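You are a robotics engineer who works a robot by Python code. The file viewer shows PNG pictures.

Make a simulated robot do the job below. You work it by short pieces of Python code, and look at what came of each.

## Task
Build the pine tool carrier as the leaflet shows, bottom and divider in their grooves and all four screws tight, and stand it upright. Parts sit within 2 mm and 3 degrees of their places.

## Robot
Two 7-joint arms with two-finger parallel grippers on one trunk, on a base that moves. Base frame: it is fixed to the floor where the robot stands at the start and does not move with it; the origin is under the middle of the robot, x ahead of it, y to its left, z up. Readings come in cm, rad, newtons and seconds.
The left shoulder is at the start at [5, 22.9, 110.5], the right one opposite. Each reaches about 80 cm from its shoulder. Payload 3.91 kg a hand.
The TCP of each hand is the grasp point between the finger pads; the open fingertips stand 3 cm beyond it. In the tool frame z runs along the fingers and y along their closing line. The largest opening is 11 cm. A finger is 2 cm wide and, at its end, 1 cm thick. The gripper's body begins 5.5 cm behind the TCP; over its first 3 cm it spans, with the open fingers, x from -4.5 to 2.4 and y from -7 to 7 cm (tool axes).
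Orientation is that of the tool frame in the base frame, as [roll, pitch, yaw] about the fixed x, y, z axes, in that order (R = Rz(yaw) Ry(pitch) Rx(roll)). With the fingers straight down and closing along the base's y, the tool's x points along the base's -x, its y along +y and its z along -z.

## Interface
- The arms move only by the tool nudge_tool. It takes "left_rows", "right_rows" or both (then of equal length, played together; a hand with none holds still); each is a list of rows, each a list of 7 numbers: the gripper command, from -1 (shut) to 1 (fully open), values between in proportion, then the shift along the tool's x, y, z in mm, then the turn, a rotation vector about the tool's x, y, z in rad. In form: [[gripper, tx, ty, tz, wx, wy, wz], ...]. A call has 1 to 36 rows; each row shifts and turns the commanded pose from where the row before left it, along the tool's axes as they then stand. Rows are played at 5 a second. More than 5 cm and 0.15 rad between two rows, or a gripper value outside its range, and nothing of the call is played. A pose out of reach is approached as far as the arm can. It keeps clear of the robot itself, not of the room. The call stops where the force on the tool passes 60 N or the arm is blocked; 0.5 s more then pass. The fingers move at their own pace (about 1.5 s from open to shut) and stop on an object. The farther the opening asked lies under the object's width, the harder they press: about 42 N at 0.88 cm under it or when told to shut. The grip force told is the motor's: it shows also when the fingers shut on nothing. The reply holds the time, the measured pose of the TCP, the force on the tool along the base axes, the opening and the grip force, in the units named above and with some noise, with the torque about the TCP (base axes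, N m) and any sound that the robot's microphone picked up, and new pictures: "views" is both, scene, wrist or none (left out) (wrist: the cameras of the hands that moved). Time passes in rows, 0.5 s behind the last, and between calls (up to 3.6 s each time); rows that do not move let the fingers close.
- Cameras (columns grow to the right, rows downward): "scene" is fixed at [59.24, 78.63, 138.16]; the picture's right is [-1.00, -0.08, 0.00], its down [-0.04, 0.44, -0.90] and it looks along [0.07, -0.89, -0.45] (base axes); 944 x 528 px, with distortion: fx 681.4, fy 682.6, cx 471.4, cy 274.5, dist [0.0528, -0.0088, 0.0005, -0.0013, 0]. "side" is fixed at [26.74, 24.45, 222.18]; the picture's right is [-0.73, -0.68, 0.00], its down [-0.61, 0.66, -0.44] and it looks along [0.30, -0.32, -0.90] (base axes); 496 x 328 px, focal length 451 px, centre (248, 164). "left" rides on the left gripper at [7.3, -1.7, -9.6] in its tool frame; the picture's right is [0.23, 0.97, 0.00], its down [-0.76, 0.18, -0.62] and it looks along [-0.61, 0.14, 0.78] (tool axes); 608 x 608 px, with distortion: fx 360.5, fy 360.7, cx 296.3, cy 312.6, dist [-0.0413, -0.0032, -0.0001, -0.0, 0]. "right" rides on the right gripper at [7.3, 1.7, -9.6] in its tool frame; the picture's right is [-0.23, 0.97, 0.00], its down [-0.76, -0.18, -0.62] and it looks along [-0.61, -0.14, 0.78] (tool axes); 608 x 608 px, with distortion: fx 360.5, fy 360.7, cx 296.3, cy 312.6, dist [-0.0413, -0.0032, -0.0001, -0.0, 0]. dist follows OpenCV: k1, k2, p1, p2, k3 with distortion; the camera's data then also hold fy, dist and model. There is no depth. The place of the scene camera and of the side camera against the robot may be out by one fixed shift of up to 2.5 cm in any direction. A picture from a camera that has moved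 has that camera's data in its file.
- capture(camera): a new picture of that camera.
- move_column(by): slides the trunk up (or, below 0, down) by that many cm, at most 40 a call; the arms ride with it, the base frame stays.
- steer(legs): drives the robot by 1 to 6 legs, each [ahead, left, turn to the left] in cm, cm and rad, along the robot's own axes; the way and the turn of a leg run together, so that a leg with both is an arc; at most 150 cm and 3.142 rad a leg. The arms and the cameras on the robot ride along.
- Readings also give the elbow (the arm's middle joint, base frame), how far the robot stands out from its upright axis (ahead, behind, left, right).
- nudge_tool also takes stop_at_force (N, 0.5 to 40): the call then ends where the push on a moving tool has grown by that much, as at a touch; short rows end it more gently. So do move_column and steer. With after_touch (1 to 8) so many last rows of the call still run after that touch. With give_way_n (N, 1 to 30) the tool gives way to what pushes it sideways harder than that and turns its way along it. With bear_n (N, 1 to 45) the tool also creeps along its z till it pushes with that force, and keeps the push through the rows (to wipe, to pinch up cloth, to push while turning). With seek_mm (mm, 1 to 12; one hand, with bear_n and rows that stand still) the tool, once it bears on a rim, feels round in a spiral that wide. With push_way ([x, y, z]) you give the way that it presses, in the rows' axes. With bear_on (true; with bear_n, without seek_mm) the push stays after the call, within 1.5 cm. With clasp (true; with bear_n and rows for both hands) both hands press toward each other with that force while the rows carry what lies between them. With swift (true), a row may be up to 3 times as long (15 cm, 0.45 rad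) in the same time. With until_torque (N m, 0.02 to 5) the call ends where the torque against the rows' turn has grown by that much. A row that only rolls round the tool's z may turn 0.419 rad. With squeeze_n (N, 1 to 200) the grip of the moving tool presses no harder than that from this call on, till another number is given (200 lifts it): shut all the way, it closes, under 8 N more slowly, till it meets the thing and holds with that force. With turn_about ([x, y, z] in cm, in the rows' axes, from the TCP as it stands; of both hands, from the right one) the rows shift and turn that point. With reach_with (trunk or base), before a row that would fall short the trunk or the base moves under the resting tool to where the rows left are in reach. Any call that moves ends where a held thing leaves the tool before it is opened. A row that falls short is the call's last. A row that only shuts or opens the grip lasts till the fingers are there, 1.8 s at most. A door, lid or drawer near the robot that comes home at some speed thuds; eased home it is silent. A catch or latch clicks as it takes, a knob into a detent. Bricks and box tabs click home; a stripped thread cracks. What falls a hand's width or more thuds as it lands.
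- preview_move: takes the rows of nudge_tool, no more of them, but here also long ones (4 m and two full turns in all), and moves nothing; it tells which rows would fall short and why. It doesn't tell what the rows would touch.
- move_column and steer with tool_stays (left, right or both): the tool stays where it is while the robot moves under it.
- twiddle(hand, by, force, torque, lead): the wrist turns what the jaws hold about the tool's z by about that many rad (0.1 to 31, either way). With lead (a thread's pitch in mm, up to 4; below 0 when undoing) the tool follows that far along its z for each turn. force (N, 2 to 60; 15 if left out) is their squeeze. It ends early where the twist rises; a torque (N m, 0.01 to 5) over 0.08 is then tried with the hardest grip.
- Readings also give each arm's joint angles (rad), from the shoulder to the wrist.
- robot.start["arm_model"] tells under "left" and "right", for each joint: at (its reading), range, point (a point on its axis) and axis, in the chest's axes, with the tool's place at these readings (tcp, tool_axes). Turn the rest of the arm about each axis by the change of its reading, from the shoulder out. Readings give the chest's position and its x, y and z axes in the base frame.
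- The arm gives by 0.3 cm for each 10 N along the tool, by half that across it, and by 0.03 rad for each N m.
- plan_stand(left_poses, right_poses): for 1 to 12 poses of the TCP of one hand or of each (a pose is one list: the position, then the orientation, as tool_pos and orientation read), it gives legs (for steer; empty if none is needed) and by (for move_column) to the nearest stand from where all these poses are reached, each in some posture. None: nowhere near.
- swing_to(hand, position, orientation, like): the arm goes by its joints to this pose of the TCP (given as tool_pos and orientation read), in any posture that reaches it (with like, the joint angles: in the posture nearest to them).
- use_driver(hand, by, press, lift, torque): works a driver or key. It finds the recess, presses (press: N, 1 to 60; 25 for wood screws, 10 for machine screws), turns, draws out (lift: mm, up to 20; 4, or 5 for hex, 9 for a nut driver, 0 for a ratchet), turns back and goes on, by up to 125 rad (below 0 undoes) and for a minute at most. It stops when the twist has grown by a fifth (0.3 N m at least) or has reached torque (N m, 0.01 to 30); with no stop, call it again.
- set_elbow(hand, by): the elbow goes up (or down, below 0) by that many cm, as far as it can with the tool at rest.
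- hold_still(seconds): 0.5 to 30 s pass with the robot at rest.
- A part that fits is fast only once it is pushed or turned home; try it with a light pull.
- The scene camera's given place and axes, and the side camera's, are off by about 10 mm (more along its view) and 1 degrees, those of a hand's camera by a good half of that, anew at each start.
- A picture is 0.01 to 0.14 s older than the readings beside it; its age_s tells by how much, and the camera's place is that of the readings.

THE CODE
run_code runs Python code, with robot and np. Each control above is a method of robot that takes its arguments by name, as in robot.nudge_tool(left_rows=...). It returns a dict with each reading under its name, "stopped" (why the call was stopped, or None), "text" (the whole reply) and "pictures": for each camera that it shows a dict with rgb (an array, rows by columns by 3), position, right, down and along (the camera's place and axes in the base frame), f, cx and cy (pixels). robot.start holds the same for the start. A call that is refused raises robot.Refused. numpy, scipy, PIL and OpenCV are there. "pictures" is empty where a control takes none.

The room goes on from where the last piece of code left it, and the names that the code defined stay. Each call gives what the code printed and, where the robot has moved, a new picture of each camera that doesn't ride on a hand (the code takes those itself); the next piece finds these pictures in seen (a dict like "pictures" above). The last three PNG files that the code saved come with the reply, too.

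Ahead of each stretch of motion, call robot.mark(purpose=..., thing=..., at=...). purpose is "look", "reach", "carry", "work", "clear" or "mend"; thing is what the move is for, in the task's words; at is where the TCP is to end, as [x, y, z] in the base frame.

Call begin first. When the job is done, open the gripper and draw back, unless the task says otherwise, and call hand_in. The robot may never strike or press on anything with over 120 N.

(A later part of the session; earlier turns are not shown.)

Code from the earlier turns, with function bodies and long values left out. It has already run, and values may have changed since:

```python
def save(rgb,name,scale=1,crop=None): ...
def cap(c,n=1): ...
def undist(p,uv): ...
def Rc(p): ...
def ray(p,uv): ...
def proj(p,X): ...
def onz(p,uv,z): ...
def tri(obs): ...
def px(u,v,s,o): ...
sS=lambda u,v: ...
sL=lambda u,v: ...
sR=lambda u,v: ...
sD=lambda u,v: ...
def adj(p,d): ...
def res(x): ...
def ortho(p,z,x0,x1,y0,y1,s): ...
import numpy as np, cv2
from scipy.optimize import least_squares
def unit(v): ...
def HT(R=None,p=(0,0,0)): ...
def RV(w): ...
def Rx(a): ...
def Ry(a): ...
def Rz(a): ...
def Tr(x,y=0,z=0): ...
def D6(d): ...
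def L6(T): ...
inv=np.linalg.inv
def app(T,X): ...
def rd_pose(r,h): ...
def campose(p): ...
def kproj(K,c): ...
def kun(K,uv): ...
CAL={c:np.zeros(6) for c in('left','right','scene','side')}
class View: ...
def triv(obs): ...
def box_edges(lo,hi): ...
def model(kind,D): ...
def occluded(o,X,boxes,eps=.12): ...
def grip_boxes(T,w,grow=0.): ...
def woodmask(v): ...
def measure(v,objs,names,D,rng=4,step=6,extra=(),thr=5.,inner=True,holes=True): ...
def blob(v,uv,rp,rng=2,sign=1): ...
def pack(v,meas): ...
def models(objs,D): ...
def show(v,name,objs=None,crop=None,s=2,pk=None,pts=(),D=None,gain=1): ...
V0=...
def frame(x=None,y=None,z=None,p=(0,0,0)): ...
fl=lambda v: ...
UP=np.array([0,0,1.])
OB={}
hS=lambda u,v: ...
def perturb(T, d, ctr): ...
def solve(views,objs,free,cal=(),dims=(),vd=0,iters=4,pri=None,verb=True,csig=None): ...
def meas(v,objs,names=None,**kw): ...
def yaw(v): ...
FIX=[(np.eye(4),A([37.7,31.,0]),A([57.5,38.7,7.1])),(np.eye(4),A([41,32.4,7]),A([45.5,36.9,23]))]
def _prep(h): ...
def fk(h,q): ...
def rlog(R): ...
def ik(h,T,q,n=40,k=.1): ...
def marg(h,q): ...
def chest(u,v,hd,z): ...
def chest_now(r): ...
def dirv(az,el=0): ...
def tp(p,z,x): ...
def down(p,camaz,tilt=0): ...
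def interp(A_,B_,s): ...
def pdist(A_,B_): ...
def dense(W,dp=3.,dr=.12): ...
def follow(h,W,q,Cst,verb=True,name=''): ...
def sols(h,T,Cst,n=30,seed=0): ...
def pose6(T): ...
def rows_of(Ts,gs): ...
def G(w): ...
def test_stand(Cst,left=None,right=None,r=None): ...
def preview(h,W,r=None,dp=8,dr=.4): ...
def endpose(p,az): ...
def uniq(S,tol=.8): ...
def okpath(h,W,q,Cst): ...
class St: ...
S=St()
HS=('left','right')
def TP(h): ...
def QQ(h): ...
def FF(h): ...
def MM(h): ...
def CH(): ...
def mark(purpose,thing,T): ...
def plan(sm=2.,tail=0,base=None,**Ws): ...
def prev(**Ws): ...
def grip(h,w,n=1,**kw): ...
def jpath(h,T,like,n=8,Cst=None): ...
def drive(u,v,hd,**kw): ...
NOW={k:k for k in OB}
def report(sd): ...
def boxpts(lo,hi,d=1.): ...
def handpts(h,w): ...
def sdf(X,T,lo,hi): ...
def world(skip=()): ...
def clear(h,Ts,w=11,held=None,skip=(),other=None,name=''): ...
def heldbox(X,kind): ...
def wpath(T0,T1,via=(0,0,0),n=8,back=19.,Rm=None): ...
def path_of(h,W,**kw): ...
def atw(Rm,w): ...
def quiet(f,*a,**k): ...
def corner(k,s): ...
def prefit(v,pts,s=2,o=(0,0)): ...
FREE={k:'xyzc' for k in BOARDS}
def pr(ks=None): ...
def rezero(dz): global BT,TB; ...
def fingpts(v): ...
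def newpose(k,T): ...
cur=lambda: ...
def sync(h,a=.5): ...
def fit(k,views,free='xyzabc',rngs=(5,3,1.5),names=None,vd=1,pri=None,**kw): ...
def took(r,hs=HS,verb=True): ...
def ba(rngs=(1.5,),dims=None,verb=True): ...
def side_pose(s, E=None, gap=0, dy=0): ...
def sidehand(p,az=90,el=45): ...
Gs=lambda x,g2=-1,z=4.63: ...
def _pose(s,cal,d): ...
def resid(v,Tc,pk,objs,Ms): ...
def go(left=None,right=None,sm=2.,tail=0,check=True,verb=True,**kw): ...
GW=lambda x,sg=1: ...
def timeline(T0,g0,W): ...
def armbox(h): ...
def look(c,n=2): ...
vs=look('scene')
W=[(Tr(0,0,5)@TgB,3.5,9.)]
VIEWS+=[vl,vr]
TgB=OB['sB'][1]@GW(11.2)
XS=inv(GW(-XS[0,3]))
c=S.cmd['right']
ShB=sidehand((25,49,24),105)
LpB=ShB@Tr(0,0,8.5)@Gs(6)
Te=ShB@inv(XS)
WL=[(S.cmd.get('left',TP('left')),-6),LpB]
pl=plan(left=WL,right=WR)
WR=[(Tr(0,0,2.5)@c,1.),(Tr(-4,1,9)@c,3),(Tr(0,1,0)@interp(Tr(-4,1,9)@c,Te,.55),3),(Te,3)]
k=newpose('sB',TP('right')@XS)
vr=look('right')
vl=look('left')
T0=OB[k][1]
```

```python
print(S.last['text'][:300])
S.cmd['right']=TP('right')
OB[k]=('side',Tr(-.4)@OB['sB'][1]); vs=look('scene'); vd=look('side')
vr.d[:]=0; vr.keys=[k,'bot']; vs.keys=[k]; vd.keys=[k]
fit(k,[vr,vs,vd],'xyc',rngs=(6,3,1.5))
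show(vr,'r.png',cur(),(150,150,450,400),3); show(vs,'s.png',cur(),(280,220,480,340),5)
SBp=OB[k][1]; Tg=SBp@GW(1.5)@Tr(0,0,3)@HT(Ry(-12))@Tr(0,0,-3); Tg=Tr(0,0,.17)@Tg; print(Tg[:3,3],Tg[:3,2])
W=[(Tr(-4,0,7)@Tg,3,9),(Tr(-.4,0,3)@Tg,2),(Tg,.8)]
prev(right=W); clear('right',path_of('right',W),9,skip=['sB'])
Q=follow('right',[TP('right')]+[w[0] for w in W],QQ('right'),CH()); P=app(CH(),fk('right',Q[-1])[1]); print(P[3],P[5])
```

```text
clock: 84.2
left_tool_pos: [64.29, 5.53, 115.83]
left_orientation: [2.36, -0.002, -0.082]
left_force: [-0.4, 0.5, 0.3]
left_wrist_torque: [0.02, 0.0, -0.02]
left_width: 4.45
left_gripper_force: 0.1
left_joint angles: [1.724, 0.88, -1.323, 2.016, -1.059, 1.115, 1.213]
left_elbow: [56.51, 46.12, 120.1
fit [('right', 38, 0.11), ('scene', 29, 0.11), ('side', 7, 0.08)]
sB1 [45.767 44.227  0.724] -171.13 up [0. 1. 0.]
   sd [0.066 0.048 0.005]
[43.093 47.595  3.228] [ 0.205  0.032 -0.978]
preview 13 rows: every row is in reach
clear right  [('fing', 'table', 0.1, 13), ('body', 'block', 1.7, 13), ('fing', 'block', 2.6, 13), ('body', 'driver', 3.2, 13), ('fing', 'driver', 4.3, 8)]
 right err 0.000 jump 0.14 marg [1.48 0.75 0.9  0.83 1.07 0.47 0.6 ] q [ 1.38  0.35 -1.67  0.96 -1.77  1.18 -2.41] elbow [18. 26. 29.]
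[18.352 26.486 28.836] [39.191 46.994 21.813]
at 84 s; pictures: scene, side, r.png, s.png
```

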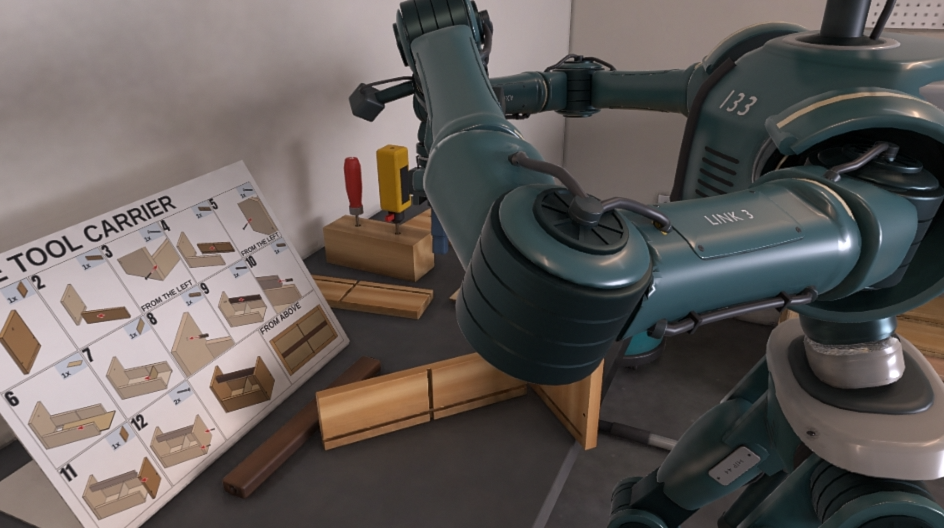

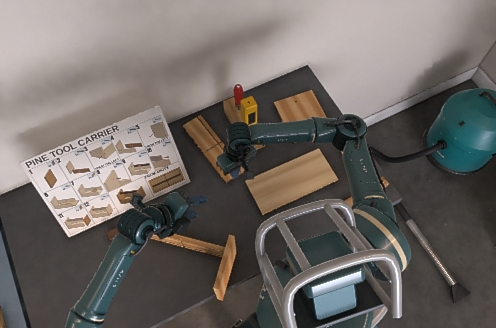

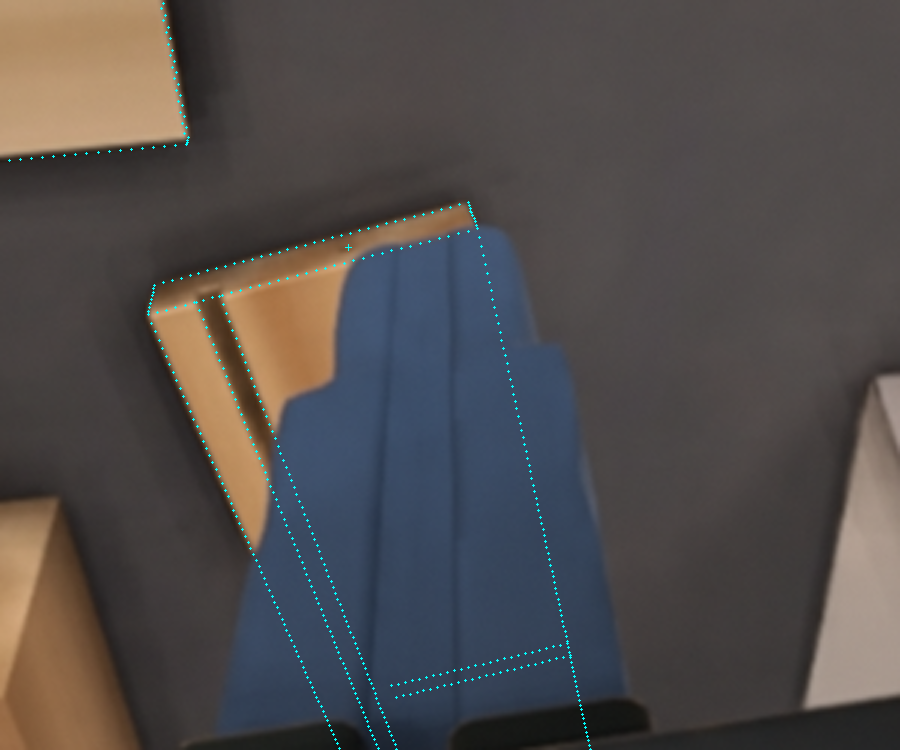

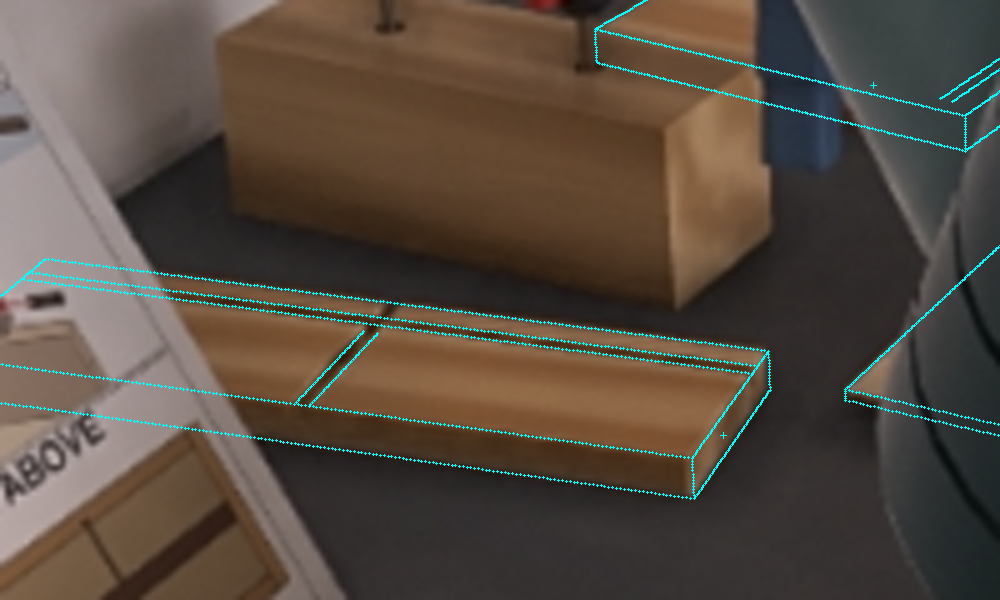

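```python
mark('mend','far side board',Tg); go(right=W,check=False)
grip('right',0)
Tn=TP('right'); XS=inv(Tn)@SBp; print(XS); XS[1,3]=-3.75
c=S.cmd['right']; ShB=sidehand((22,49,24),105); LpB=ShB@Tr(0,0,8.5)@Gs(6); Te=ShB@inv(XS)
WR=[(Tr(0,0,2.5)@c,1.),(Tr(-5,1,8)@c,3),(Tr(0,2,0)@interp(Tr(-5,1,8)@c,Te,.55),3),(Te,3)]
WL=[(S.cmd['left'],-9),LpB]
pl=plan(left=WL,right=WR)
clear('right',pl['right'][0],7.5,heldbox(XS,'side'),skip=['sB'],other=(pl['left'][0],5)); clear('left',pl['left'][0],5,skip=['sB'])
prev(left=WL,right=WR); clear('left',[ShB@Gs(6)],4,skip=['sB'],other=([Te],7.5))
```

```text
R [42.9  47.56  3.31] err [-0.19 -0.04  0.08] [-0.002 -0.002  0.003] F [-0.   0.4 -0.1] M [-0.01 -0.   -0.01] w 9.01 0.0 q [ 1.31  0.36 -1.52  0.97 -1.9   1.25 -2.42]
STOP: None {'left_mean force': [-0.09, -0.07, -0.08], 'right_mean force': [-0.08, 0.24, 0.08]}
R [42.99 47.45  3.34] err [-0.11 -0.14  0.11] [-0.003 -0.003 -0.003] F [0.3 0.4 0.1] M [-0.04  0.01  0.01] w 7.48 41.4 q [ 1.31  0.36 -1.52  0.97 -1.9   1.25 -2.41]
[[ 0.978 -0.21   0.002 -1.656]
 [-0.003 -0.004  1.    -3.598]
 [-0.21  -0.978 -0.004  3.046]
 [ 0.     0.     0.     1.   ]]
clear right  [('held', 'table', -0.2, 0), ('fing', 'table', 0.1, 0), ('body', 'block', 1.7, 0), ('fing', 'other3', 1.8, 16), ('held', 'leaflet', 2.6, 10)]
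clear left  []
preview 16 rows: every row is in reach
clear left  [('body', 'other0', 0.5, 0), ('body', 'other4', 1.0, 0), ('fing', 'other3', 1.5, 0), ('fing', 'other4', 1.5, 0), ('body', 'other3', 1.6, 0)]
at 88 s; pictures: scene, side
```

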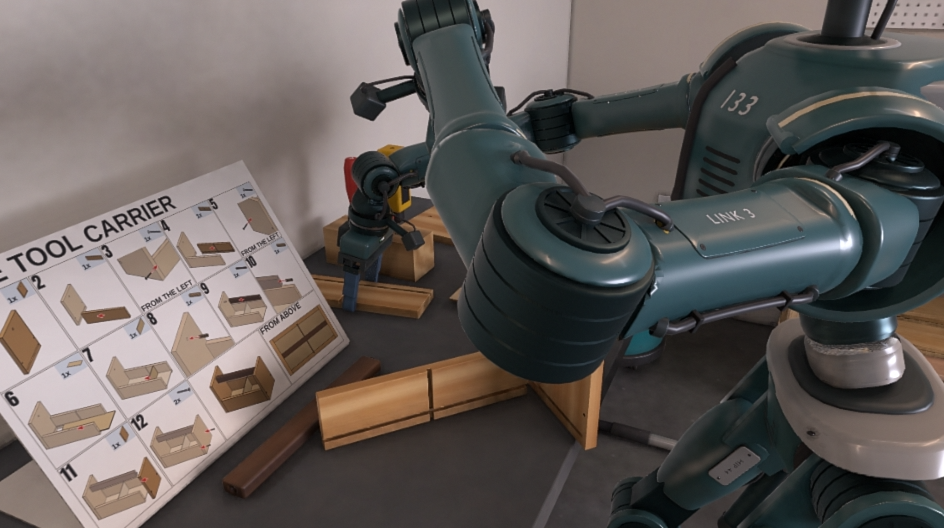

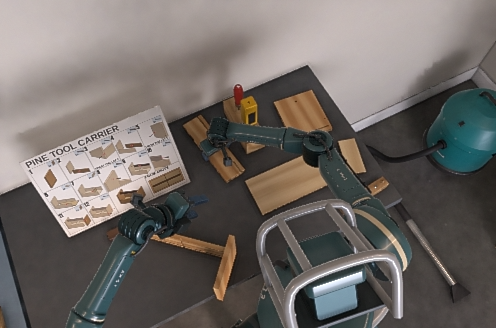

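```python
LpB=ShB@Tr(0,0,8.5)@Gs(6.5)
WR=[(Tr(0,0,2.5)@c,1.),(Tr(-7,0,8)@c,3),(Tr(-1,0,0)@interp(Tr(-7,0,8)@c,Te,.55),3),(Te,3)]
WL=[(S.cmd['left'],-9),LpB]
pl=plan(left=WL,right=WR)
clear('right',pl['right'][0],7.5,heldbox(XS,'side'),skip=['sB'],other=(pl['left'][0],5))
mark('carry','far side board',Te); r=go(left=WL,right=WR,tail=1)
if not r['stopped']:
    k=newpose('sB',TP('right')@XS)
    vr=look('right'); vl=look('left')
    vr.keys=[k]; vl.keys=[k]; T0=OB[k][1]
    fit(k,[vr,vl],rngs=(7,4,2,1.5)); print(L6(inv(T0)@OB[k][1]))
    show(vr,'r.png',cur(),s=1.5,pk=vr.pk); show(vl,'l.png',cur(),s=1.5,pk=vl.pk)
```

```text
clear right  [('held', 'table', -0.2, 0), ('fing', 'table', 0.1, 0), ('body', 'block', 1.7, 0), ('fing', 'other3', 2.2, 16), ('held', 'wall', 2.8, 1)]
preview 16 rows: every row is in reach
L [13.34 56.52 33.12] err [ 0.02  0.23 -0.16] [ 0.    -0.002  0.002] F [ 0.1 -0.7 -0.7] M [-0.    0.01  0.02] w 4.45 0.1 q [ 1.77  0.69 -1.37  2.09 -1.2   0.99  1.48]
R [19.69 49.28 28.73] err [0.07 0.08 0.22] [-0.004  0.005  0.005] F [-0.  -0.4 -1.4] M [-0.06  0.03  0.01] w 7.48 42.2 q [ 1.35  0.97 -1.04  2.13 -1.35  1.14 -1.96]
fit [('right', 339, 0.15), ('left', 167, 0.27)]
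sB2 [22.162 49.042 24.273] -164.61 up [-0.002  0.71   0.704]
   sd [0.05  0.052 0.046 0.002 0.001 0.001]
[-0.101  0.088  0.005  0.001  0.006 -0.004]
at 92 s; pictures: scene, side, r.png, l.png
```

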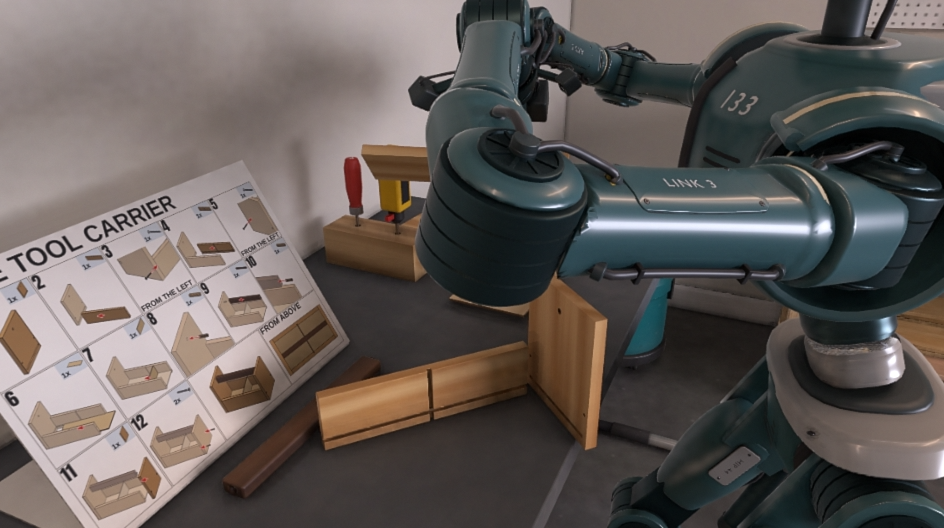

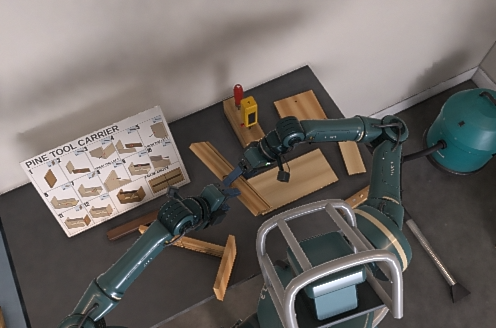

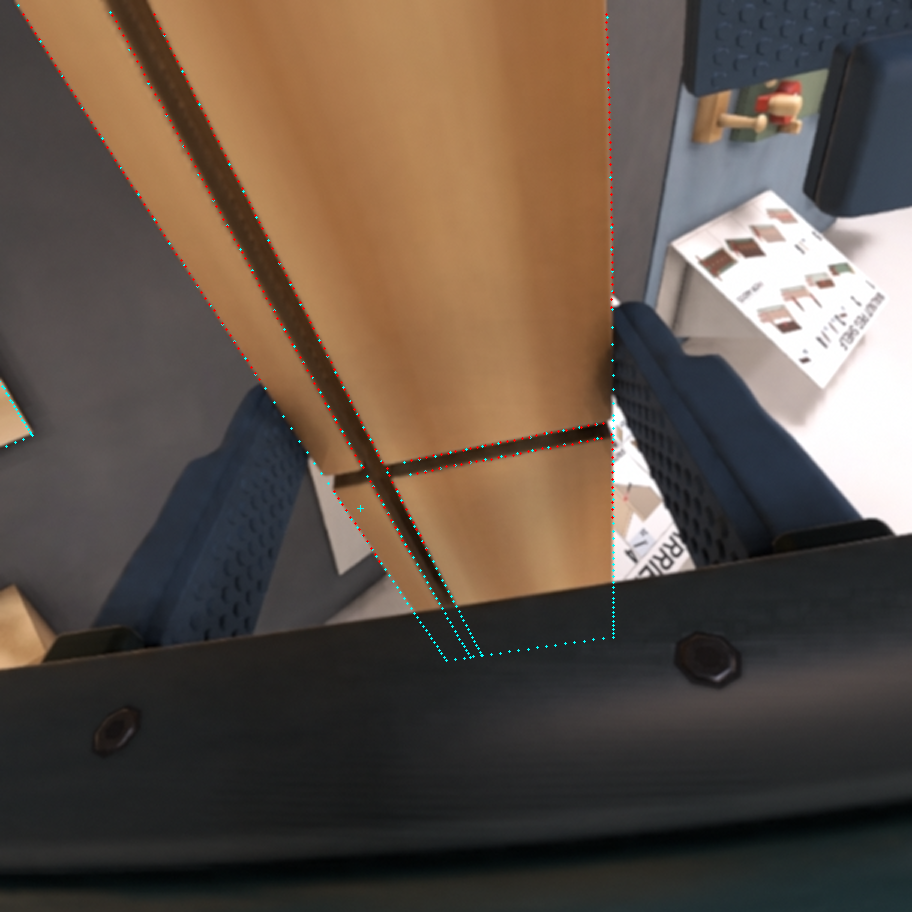

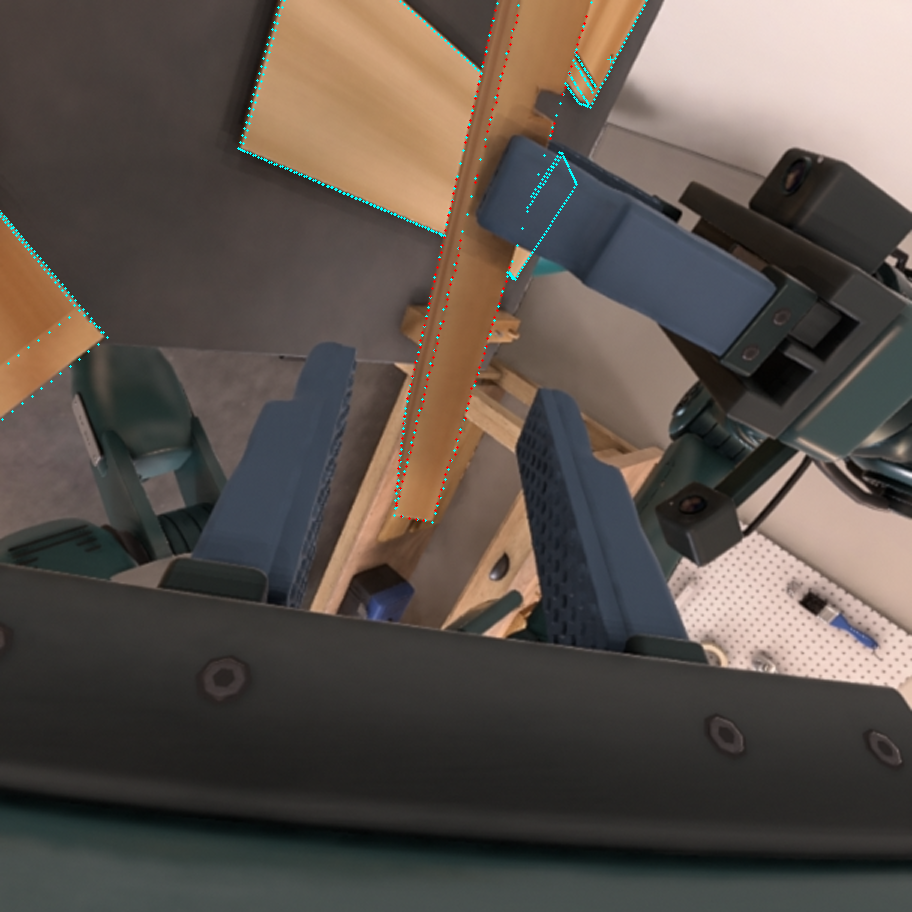

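```python
vr.tie=(k,2); FREE[k]='xyzabc'; vl.keys=[k,'bot']; VIEWS+=[vr,vl]; ba(verb=False); print(CAL['left'],CAL['right'])
Sh=OB[k][1]; sync('left',.3); sync('right',.3)
T=Sh@Gs(6.5,z=5.0); clear('left',[T],3.5,skip=['sB'],other=([TP('right')],7.5))
mark('reach','far side board',T); go(left=[(T,2,3.5)])
grip('left',0)
XL=inv(TP('left'))@Sh; print(XL)
vl=look('left'); vr=look('right'); vs=look('scene',6); vd=look('side',6)
VS_drv,VD_drv=vs,vd
show(V0['S'],'s.png',None,(360,135,430,245),10); show(V0['D'],'d.png',None,(225,80,275,140),14)
vq=VIEWS[6]; show(vq,'l.png',None,(145,65,265,150),10)
```

```text
[ 0.029 -0.081  0.404  0.     0.006 -0.001] [-0.017  0.268  1.31   0.006 -0.005  0.004]
clear left  [('body', 'other0', 0.5, 0), ('body', 'other4', 1.4, 0), ('body', 'other3', 2.0, 0), ('fing', 'other3', 2.0, 0), ('fing', 'other4', 2.0, 0)]
preview 6 rows: every row is in reach
L [14.96 50.61 27.89] err [ 0.04 -0.14  0.09] [0.004 0.002 0.003] F [-0.5  0.8  0.1] M [ 0.02 -0.02  0.  ] w 3.47 0.0 q [ 1.73  0.5  -1.51  2.04 -1.41  0.85  1.61]
STOP: None {'left_mean force': [-0.22, 1.42, -0.15], 'right_mean force': [-0.06, -1.87, -0.83]}
L [14.92 50.57 27.88] err [ 0.   -0.19  0.08] [0.003 0.002 0.006] F [-0.5  3.2  0.4] M [-0.06 -0.01  0.04] w 1.48 41.7 q [ 1.73  0.5  -1.51  2.04 -1.41  0.85  1.61]
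[[-1.    -0.005  0.004  6.529]
 [-0.005  1.    -0.004 -0.134]
 [-0.004 -0.004 -1.     4.95 ]
 [ 0.     0.     0.     1.   ]]
at 94 s; pictures: scene, side, s.png, d.png, l.png
```

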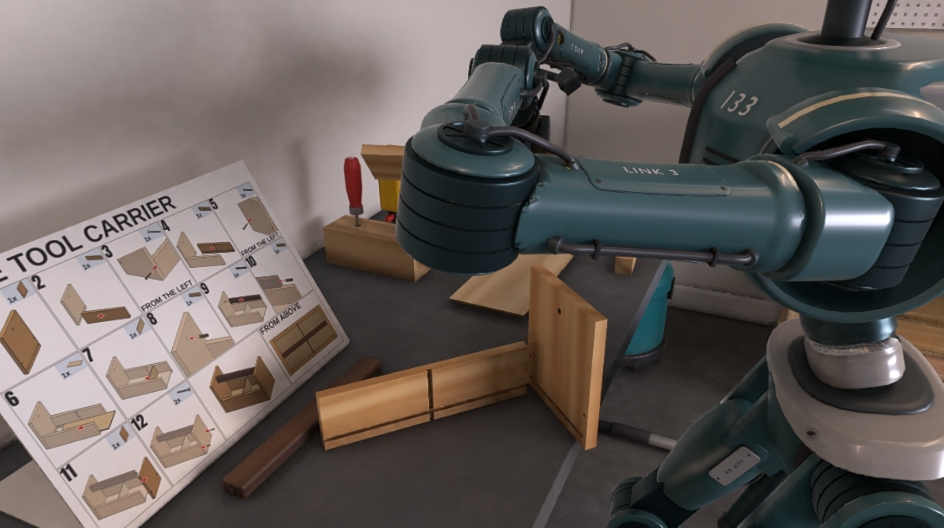

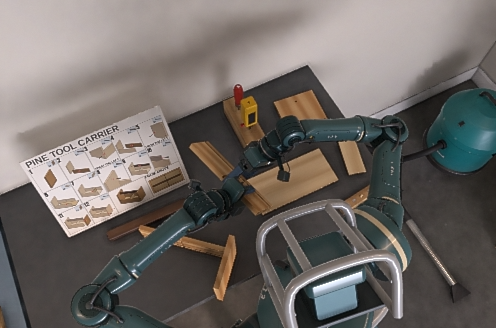

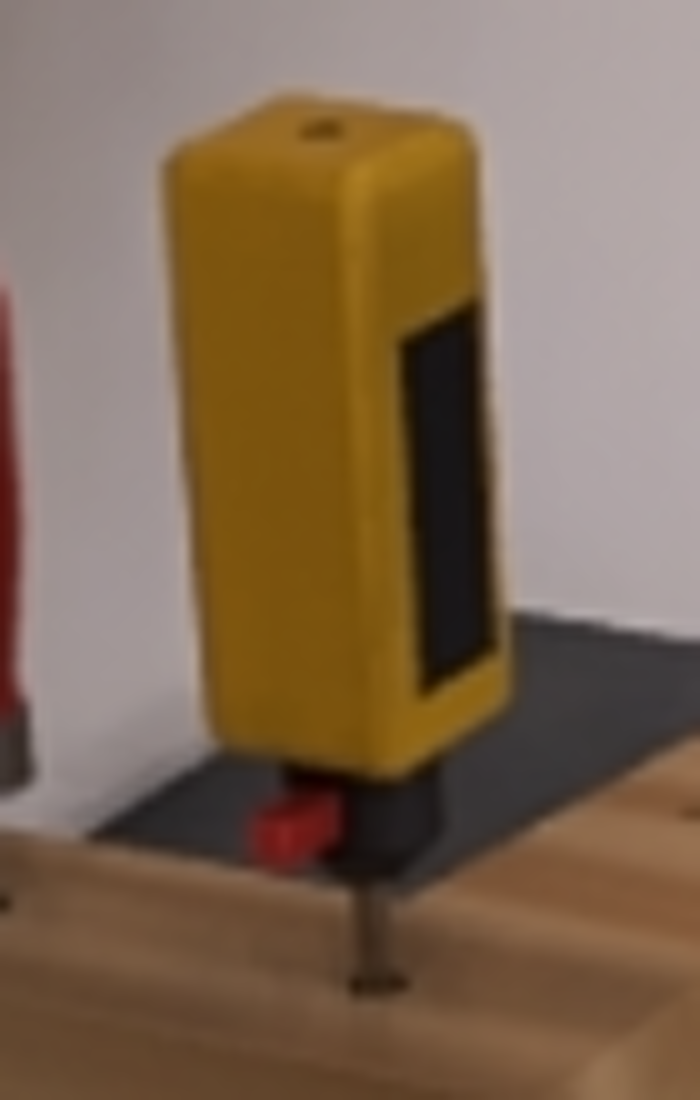

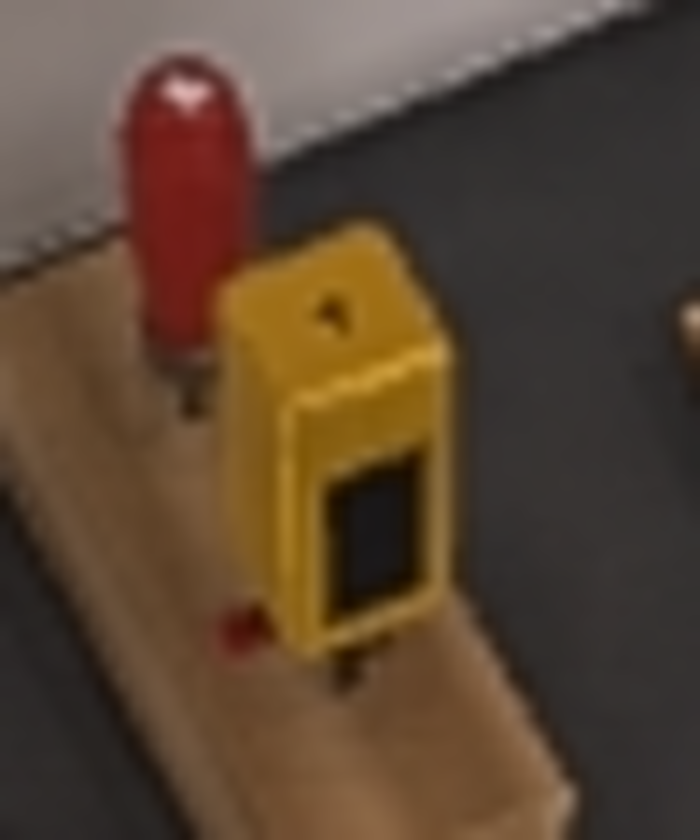

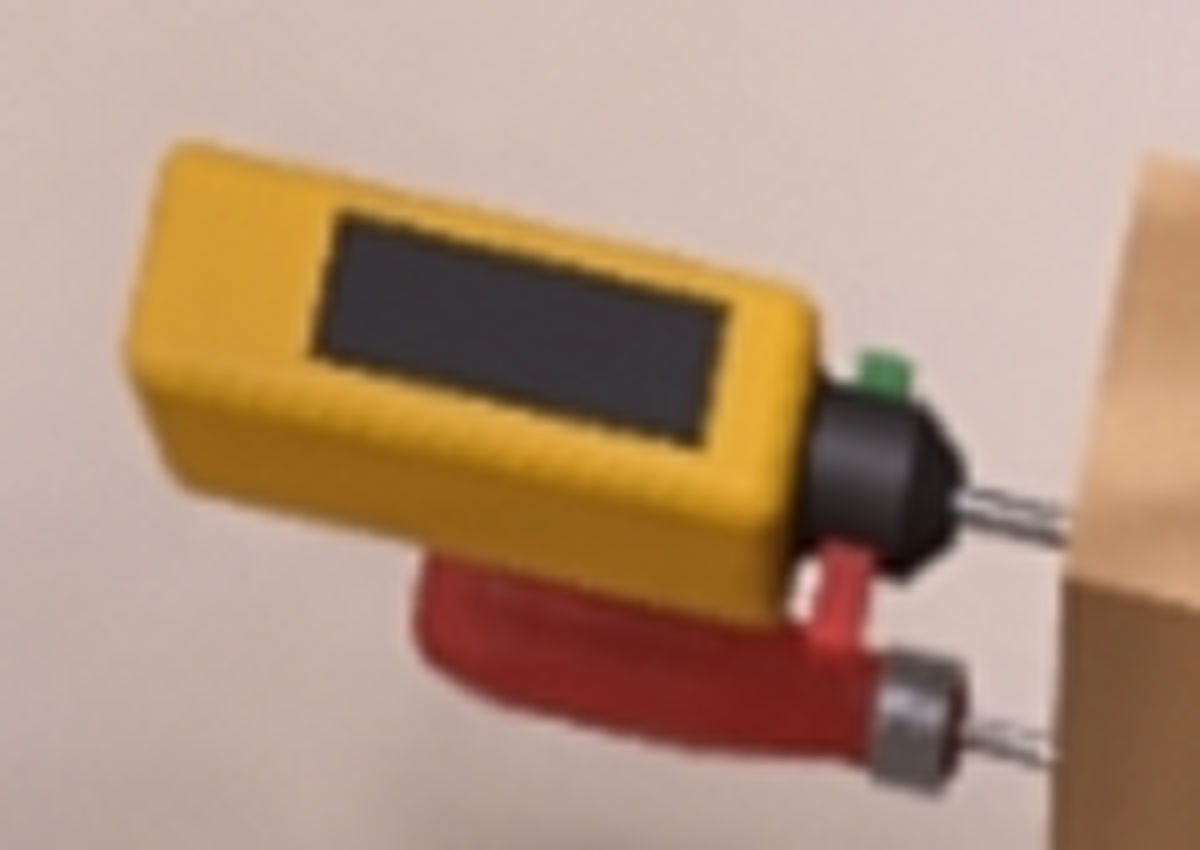

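```python
XL=inv(Gs(6.53,z=4.95))
s_=lambda u,v:(V0['S'],px(u,v,10,(360,135))); d_=lambda u,v:(V0['D'],px(u,v,14,(225,80))); l_=lambda u,v:(vq,px(u,v,10,(145,65)))
DP=dict(top=[s_(322,130),d_(332,313)],p1=[s_(400,343),d_(322,482),l_(310,357)],p2=[s_(478,298),d_(426,448),l_(338,208)],p3=[s_(422,697),d_(327,622),l_(701,450)],p4=[s_(497,650),d_(424,590),l_(731,305)],sh=[s_(371,882),l_(958,497)],hole=[s_(378,985),d_(345,682)])
for q,o in DP.items(): print(q,*triv(o))
C3=chest(-39,59,0,117.3); M3=CH()@inv(C3)
EA=OB[NOW['eA']][1].copy(); EA[2,3]=0; d=EA[:3,0]; y=EA[:3,1]
Lst=M3@Tr(*(d*2.5+UP*21))@side_pose(1,EA)@inv(XL); print(Lst[:3,3],yaw(Lst[:3,0]))
c=S.cmd['right']; R0_=c@Tr(0,0,-5.5)
Td=down((43.3,34.7,30),0)
WL=[(S.cmd['left'],-3),Tr(0,3,2)@interp(S.cmd['left'],Lst,.5),Lst,(Lst,-8)]
WR=[down((22,36,35),150),down((33,33,33),75),Td]
pl=plan(left=WL,right=WR,base={'right':R0_})
clear('left',pl['left'][0],1.5,heldbox(XL,'side'),skip=['sB'],other=(pl['right'][0],9.3)); clear('right',pl['right'][0],9.3,skip=['sB'])
prev(right=[R0_]+WR+[Tr(0,0,-12.3)@Td])
```

```text
top [43.291 34.912 22.633] [array([-0.1, -0. ]), array([0., 0.])]
p1 [41.236 36.242 19.589] [array([-0.2, -0. ]), array([-0. ,  0.1]), array([-0. , -0.2])]
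p2 [41.045 33.795 19.626] [array([0.2, 0.3]), array([-0.2, -0.2]), array([-0.1, -0.2])]
p3 [41.34  36.117 13.288] [array([-0.4, -0.2]), array([-0.1,  0.2]), array([ 0.1, -0.4])]
p4 [41.157 33.708 13.285] [array([-0.1,  0.1]), array([-0.1, -0. ]), array([-0. , -0.3])]
sh [43.115 35.017  9.217] [array([ 0.4, -0.5]), array([0.4, 0.6])]
hole [43.214 34.785  6.997] [array([0.6, 0.2]), array([-0.2, -0.2])]
[18.095 74.927 25.846] 60.47309643329237
clear left  [('body', 'other4', 0.7, 0), ('body', 'other3', 1.2, 0), ('fing', 'other3', 2.9, 0), ('held', 'other3', 4.0, 0), ('held', 'other1', 4.1, 0)]
clear right  [('fing', 'driver', 4.6, 30)]
preview 34 rows: every row is in reach
at 94 s; pictures: scene, side
```

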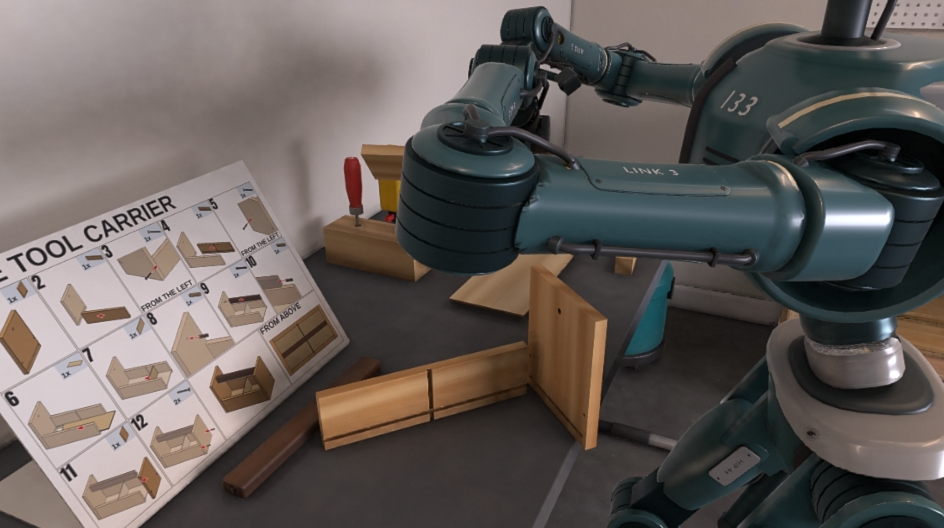

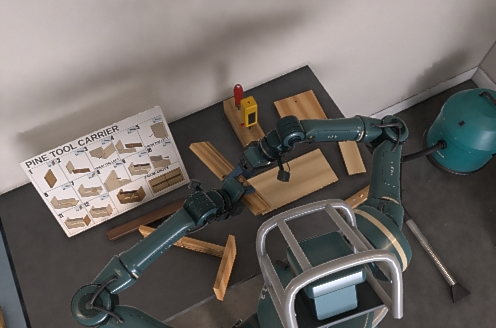

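```python
R0_=c@Tr(0,0,-3.5); Td=down((43.3,34.9,29),-4.4)
WR=[(Tr(0,-5,0)@R0_,3),(down((23,35,35),150),4,7),down((33,33,33),75),Td]
pl=plan(left=WL,right=WR,base={'right':R0_})
clear('left',pl['left'][0],1.5,heldbox(XL,'side'),skip=['sB'],other=(pl['right'][0],8.8))
mark('clear','far side board',R0_); grip('right',8.8); go(right=[(R0_,2)])
mark('reach','electric driver',Td); go(left=WL,right=WR,tail=1)
k=newpose('sB',TP('left')@XL)
vr=look('right',4); vl=look('left'); 
DRV=HT(Rz(-4.4),(43.3,34.9,17.1))
show(vr,'r.png',{'d':((4.2,4.2,11),DRV)},s=2); show(vl,'l.png',cur(),s=1.5)
```

```text
clear left  [('body', 'other4', 0.9, 0), ('body', 'other3', 1.5, 0), ('held', 'other3', 2.1, 0), ('fing', 'other3', 2.1, 1), ('held', 'other1', 2.2, 0)]
STOP: None {'left_mean force': [-0.11, 0.96, -0.2], 'right_mean force': [-0.19, -1.41, 0.4]}
R [19.68 49.19 28.71] err [ 0.04 -0.03  0.13] [-0.004  0.002 -0.006] F [-1.2 -0.5 -0.4] M [-0.01  0.01  0.  ] w 8.85 0.1 q [ 1.35  0.97 -1.04  2.13 -1.36  1.14 -1.95]
preview 4 rows: every row is in reach
R [19.65 46.76 30.96] err [ 0.09  0.05 -0.05] [-0.004  0.002 -0.006] F [-0.3 -0.6  0. ] M [ 0.02  0.03 -0.03] w 8.85 0.1 q [ 1.37  1.04 -0.99  2.13 -1.26  1.19 -1.99]
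preview 32 rows: every row is in reach
L [18.   74.91 26.09] err [-0.09 -0.02  0.24] [-0.004  0.003 -0.004] F [ 0.4  0.1 -1.3] M [-0.08  0.07  0.01] w 1.46 42.2 q [ 1.95  0.69 -1.73  1.78 -1.26  1.59  1.91]
R [43.27 34.79 29.11] err [-0.03 -0.11  0.11] [-0.001 -0.002  0.   ] F [0.  1.1 0.4] M [-0.01 -0.03  0.02] w 6.97 0.2 q [ 1.91  0.51 -1.81  0.85 -1.31  1.71  0.62]
at 103 s; pictures: scene, side, r.png, l.png
```

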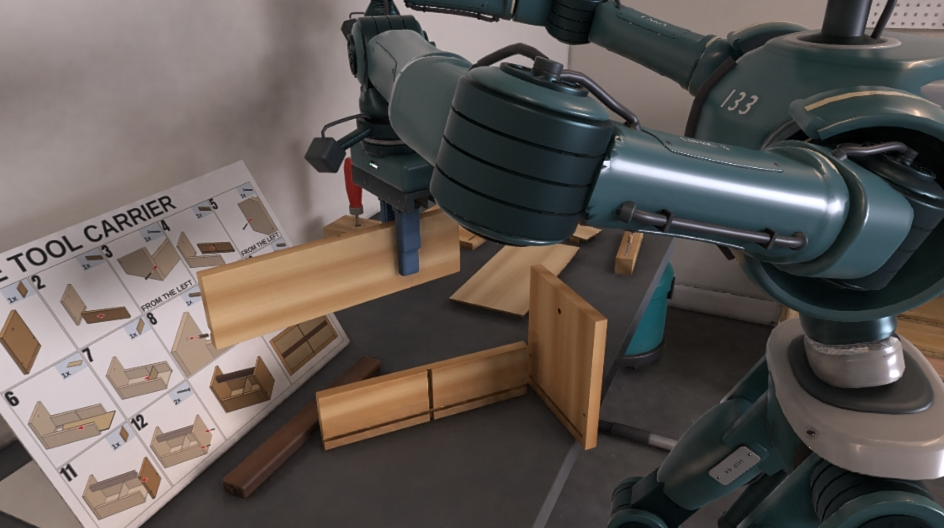

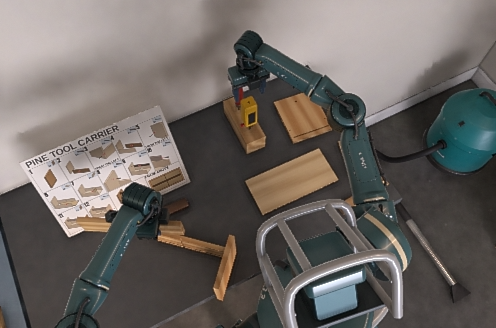

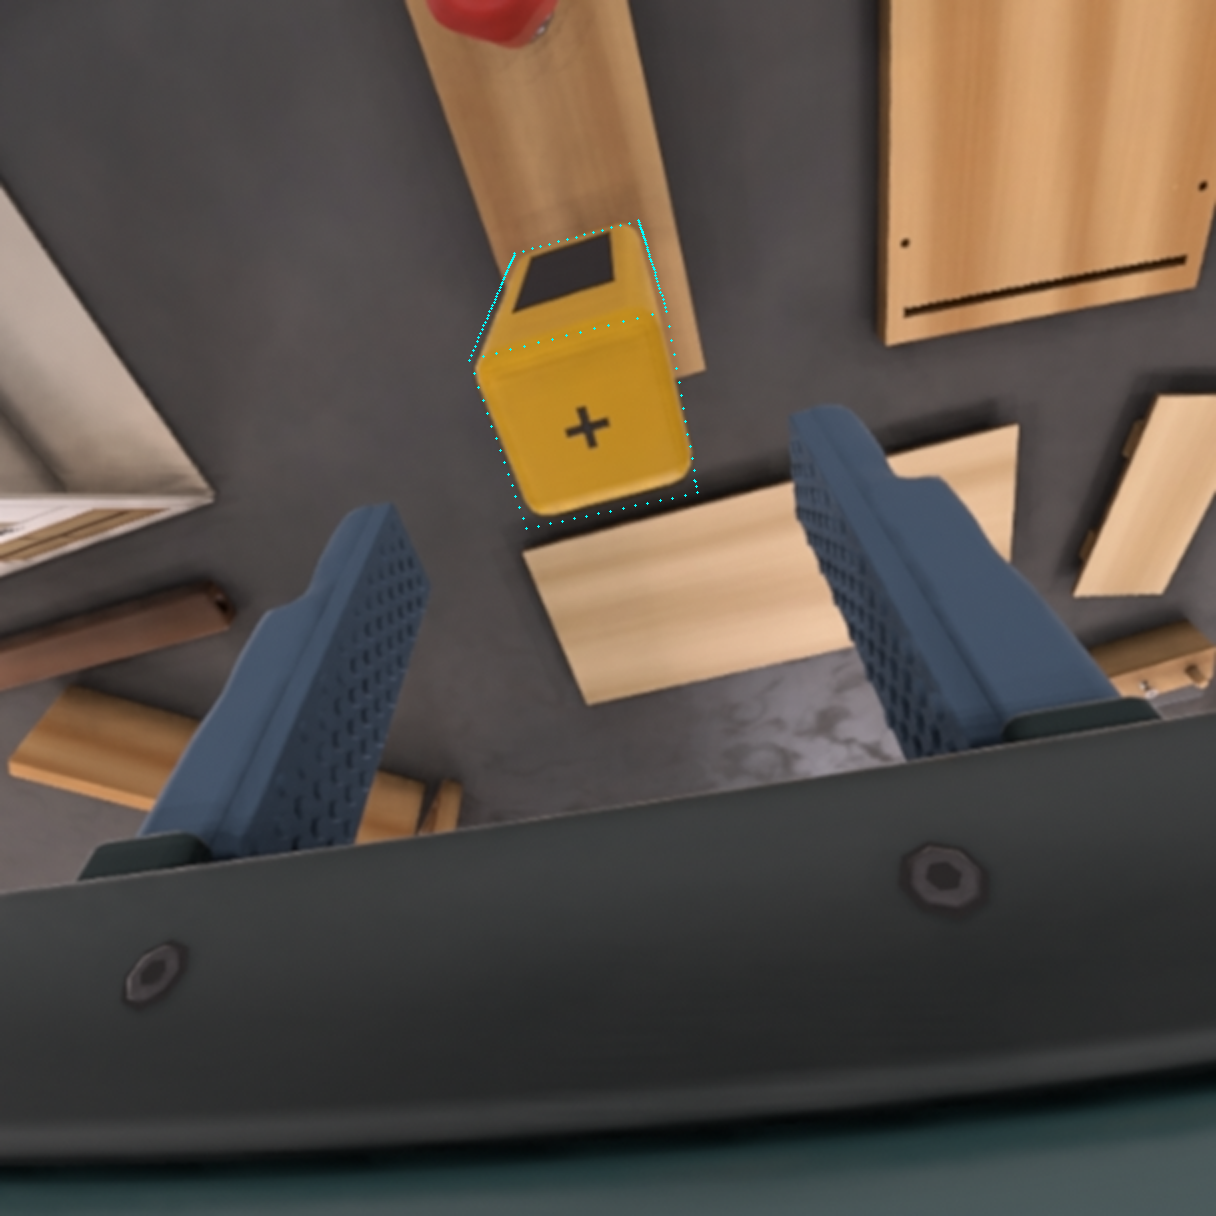

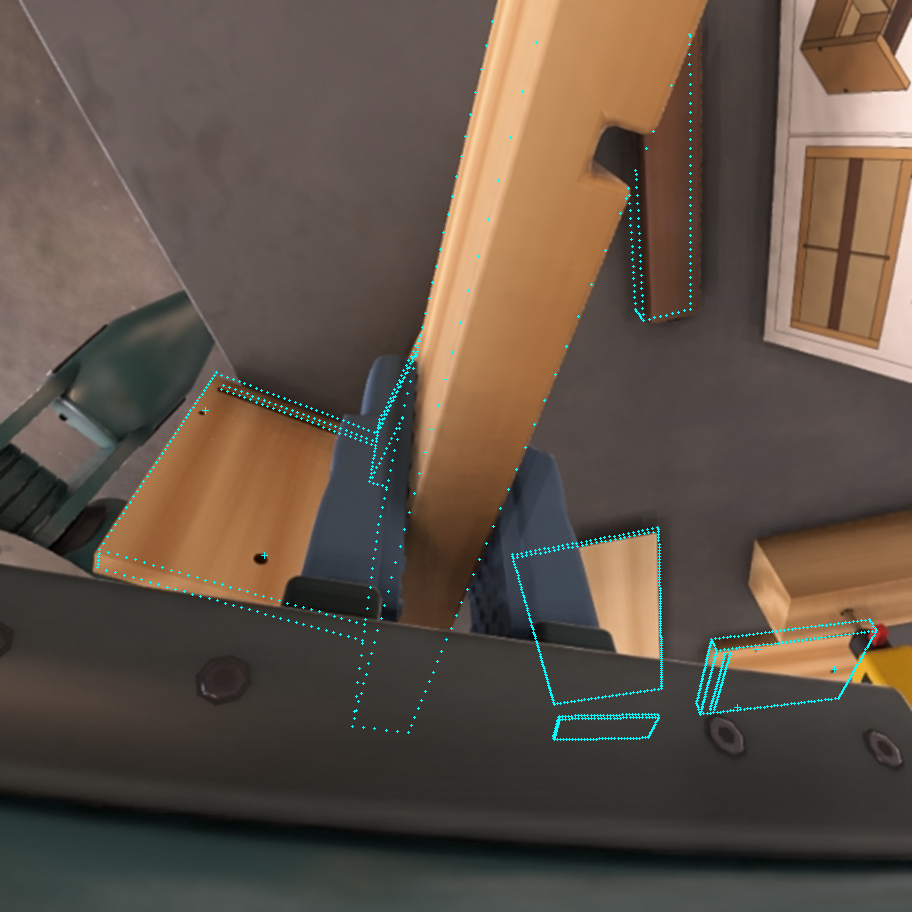

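```python
vr.keys=['eB','bot','div']; vl.keys=[k,NOW['eA']]; vl.tie=(k,1); FREE[k]='xyzabc'
meas(vr,OB,rng=4,thr=3,step=6); meas(vl,OB,rng=5,thr=3,step=6)
VIEWS+=[vr,vl]; ba((2.5,1.5),verb=False); print(CAL['left'],CAL['right'],vr.d,vl.d); pr([NOW['eA']]); XL=inv(vl._tl)@OB[k][1]; print(XL)
r_=lambda u,v:(vr,px(u,v,2,(0,0)))
obs=[(lambda q:(0,0,0),DP['top']+[r_(587,426.5)]),
 (lambda q:(-q[0],q[1],q[2]),DP['p1']),(lambda q:(-q[0],-q[1],q[2]),DP['p2']),(lambda q:(-q[0],q[1],q[3]),DP['p3']),(lambda q:(-q[0],-q[1],q[3]),DP['p4']),
 (lambda q:(q[0],q[1],q[2]),[r_(512,312)]),(lambda q:(q[0],-q[1],q[2]),[r_(613.5,279)]),(lambda q:(q[0],q[1],q[3]),[r_(529,257)]),(lambda q:(q[0],-q[1],q[3]),[r_(609.5,232.5)]),
 (lambda q:(0,0,q[4]),DP['sh']),(lambda q:(0,0,q[5]),DP['hole'])]
def f(x):
    T=HT(Rz(-4.4),(43.3,34.9,22.6))@D6(x[:6]); return np.concatenate([(v.proj(app(T,g(x[6:])))[0]-uv) for g,o in obs for v,uv in o])
so=least_squares(f,np.r_[np.zeros(6),2.1,1.2,-3,-9.3,-13.4,-15.6]); DT=HT(Rz(-4.4),(43.3,34.9,22.6))@D6(so.x[:6]); DQ=so.x[6:]
print(DT,yaw(DT[:3,0]),DQ,np.round(so.fun,1))
```

```text
[-0.009 -0.065  0.427  0.001  0.007 -0.002] [-0.025  0.274  1.314  0.006 -0.004  0.004] [-0.058  0.074 -0.068 -0.001 -0.001  0.   ] [ 0.085  0.099  0.091 -0.001  0.001 -0.   ]
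eA4 [ 4.157 63.181  0.053] 48.02 up [0. 0. 1.]
[[-1.    -0.002  0.006  6.416]
 [-0.002  1.     0.011 -0.005]
 [-0.006  0.011 -1.     5.163]
 [ 0.     0.     0.     1.   ]]
[[ 1.     0.031  0.    43.307]
 [-0.031  1.     0.    34.876]
 [-0.    -0.     1.    22.632]
 [ 0.     0.     0.     1.   ]] -1.7924885650781297 [  2.098   1.284  -3.058  -9.362 -13.45  -15.62 ] [ 0.1 -0.2  0.2 -0.1 -0.4 -0.2 -0.  -0.1  0.1 -0.  -0.  -0.1  0.2  0.1  0.2 -0.6  0.4 -0.3 -0.1  0.  -0.1  0.5 -0.   0.   0.2 -0.   0.2 -0.1  0.
 -0.4 -0.1 -0.3  0.2  0.5  0.3  0.2 -0.4 -0.1  0.1 -0.9  0.6  0.7  0.1  0.1 -0.5 -0.4]
at 103 s; pictures: none, as the robot has not moved
```

```python
sync('right',.5); Td=down((43.31,34.88,17.6),-1.8)
mark('reach','electric driver',Td); go(right=[(Tr(0,0,2)@Td,2.5,6),(Td,1)],tail=1)
```

```text
preview 8 rows: every row is in reach
R [43.3  34.87 17.85] err [-0.01 -0.01  0.25] [-0.003  0.001 -0.002] F [ 0.  -1.5  0.3] M [0.03 0.   0.  ] w 5.95 0.1 q [ 1.73  0.57 -1.83  0.97 -1.36  1.5   0.63]
at 105 s; pictures: scene, side
```

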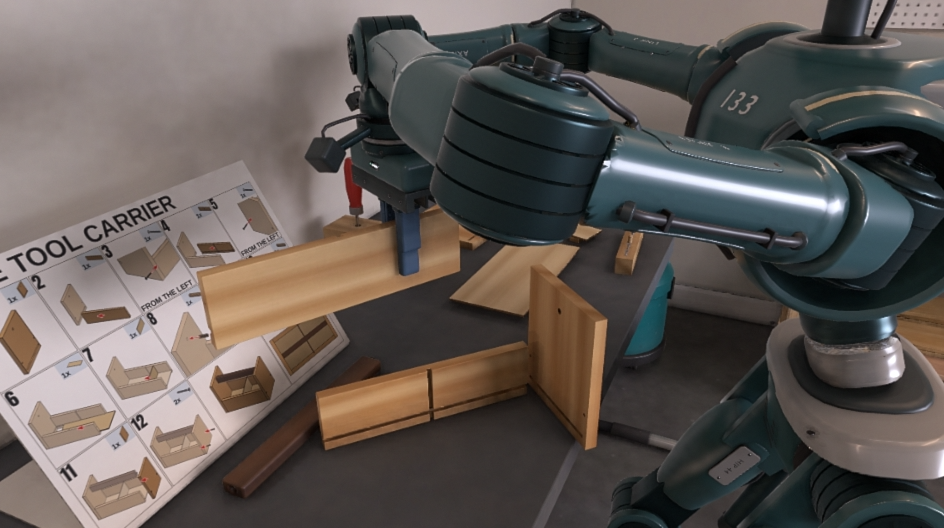

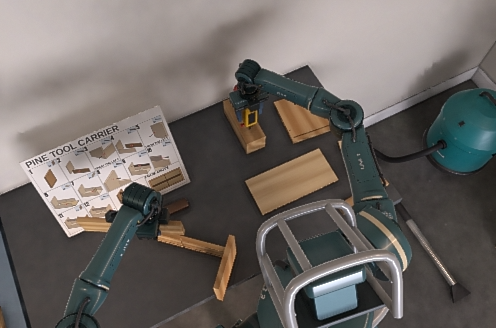

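```python
T_a=TP('right'); grip('right',0); T_b=TP('right'); Tgrab=interp(T_a,T_b,.5); Cgrab=S.cmd['right'].copy()
c=S.cmd['right']; mark('carry','electric driver',Tr(0,0,9.5)@c)
go(right=[(Tr(0,0,6.5)@c,1.2),(Tr(0,0,9.5)@c,2)],tail=1)
FIX=FIX[:1]
vr=look('right',4); vl=look('left',4); vd=look('side',4)
show(vr,'r.png',None,s=2); show(vl,'l.png',None,(480,330,608,480),6); show(vd,'d.png',None,(215,40,295,150),8)
```

```text
STOP: None {'left_mean force': [0.05, -0.15, -1.54], 'right_mean force': [0.26, 0.16, -0.15]}
R [43.25 34.87 17.84] err [-0.06 -0.01  0.24] [-0.005  0.001 -0.002] F [-0.5  0.6  0.5] M [ 0.04 -0.05 -0.01] w 4.18 41.3 q [ 1.75  0.57 -1.87  0.98 -1.34  1.49  0.63]
preview 9 rows: every row is in reach
R [43.2  35.04 27.19] err [-0.11  0.16  0.09] [-0.005  0.001 -0.002] F [ 0.3 -1.  -2.9] M [0.02 0.01 0.04] w 4.18 41.6 q [ 1.88  0.52 -1.83  0.88 -1.31  1.67  0.59]
at 109 s; pictures: scene, side, r.png, l.png, d.png
```

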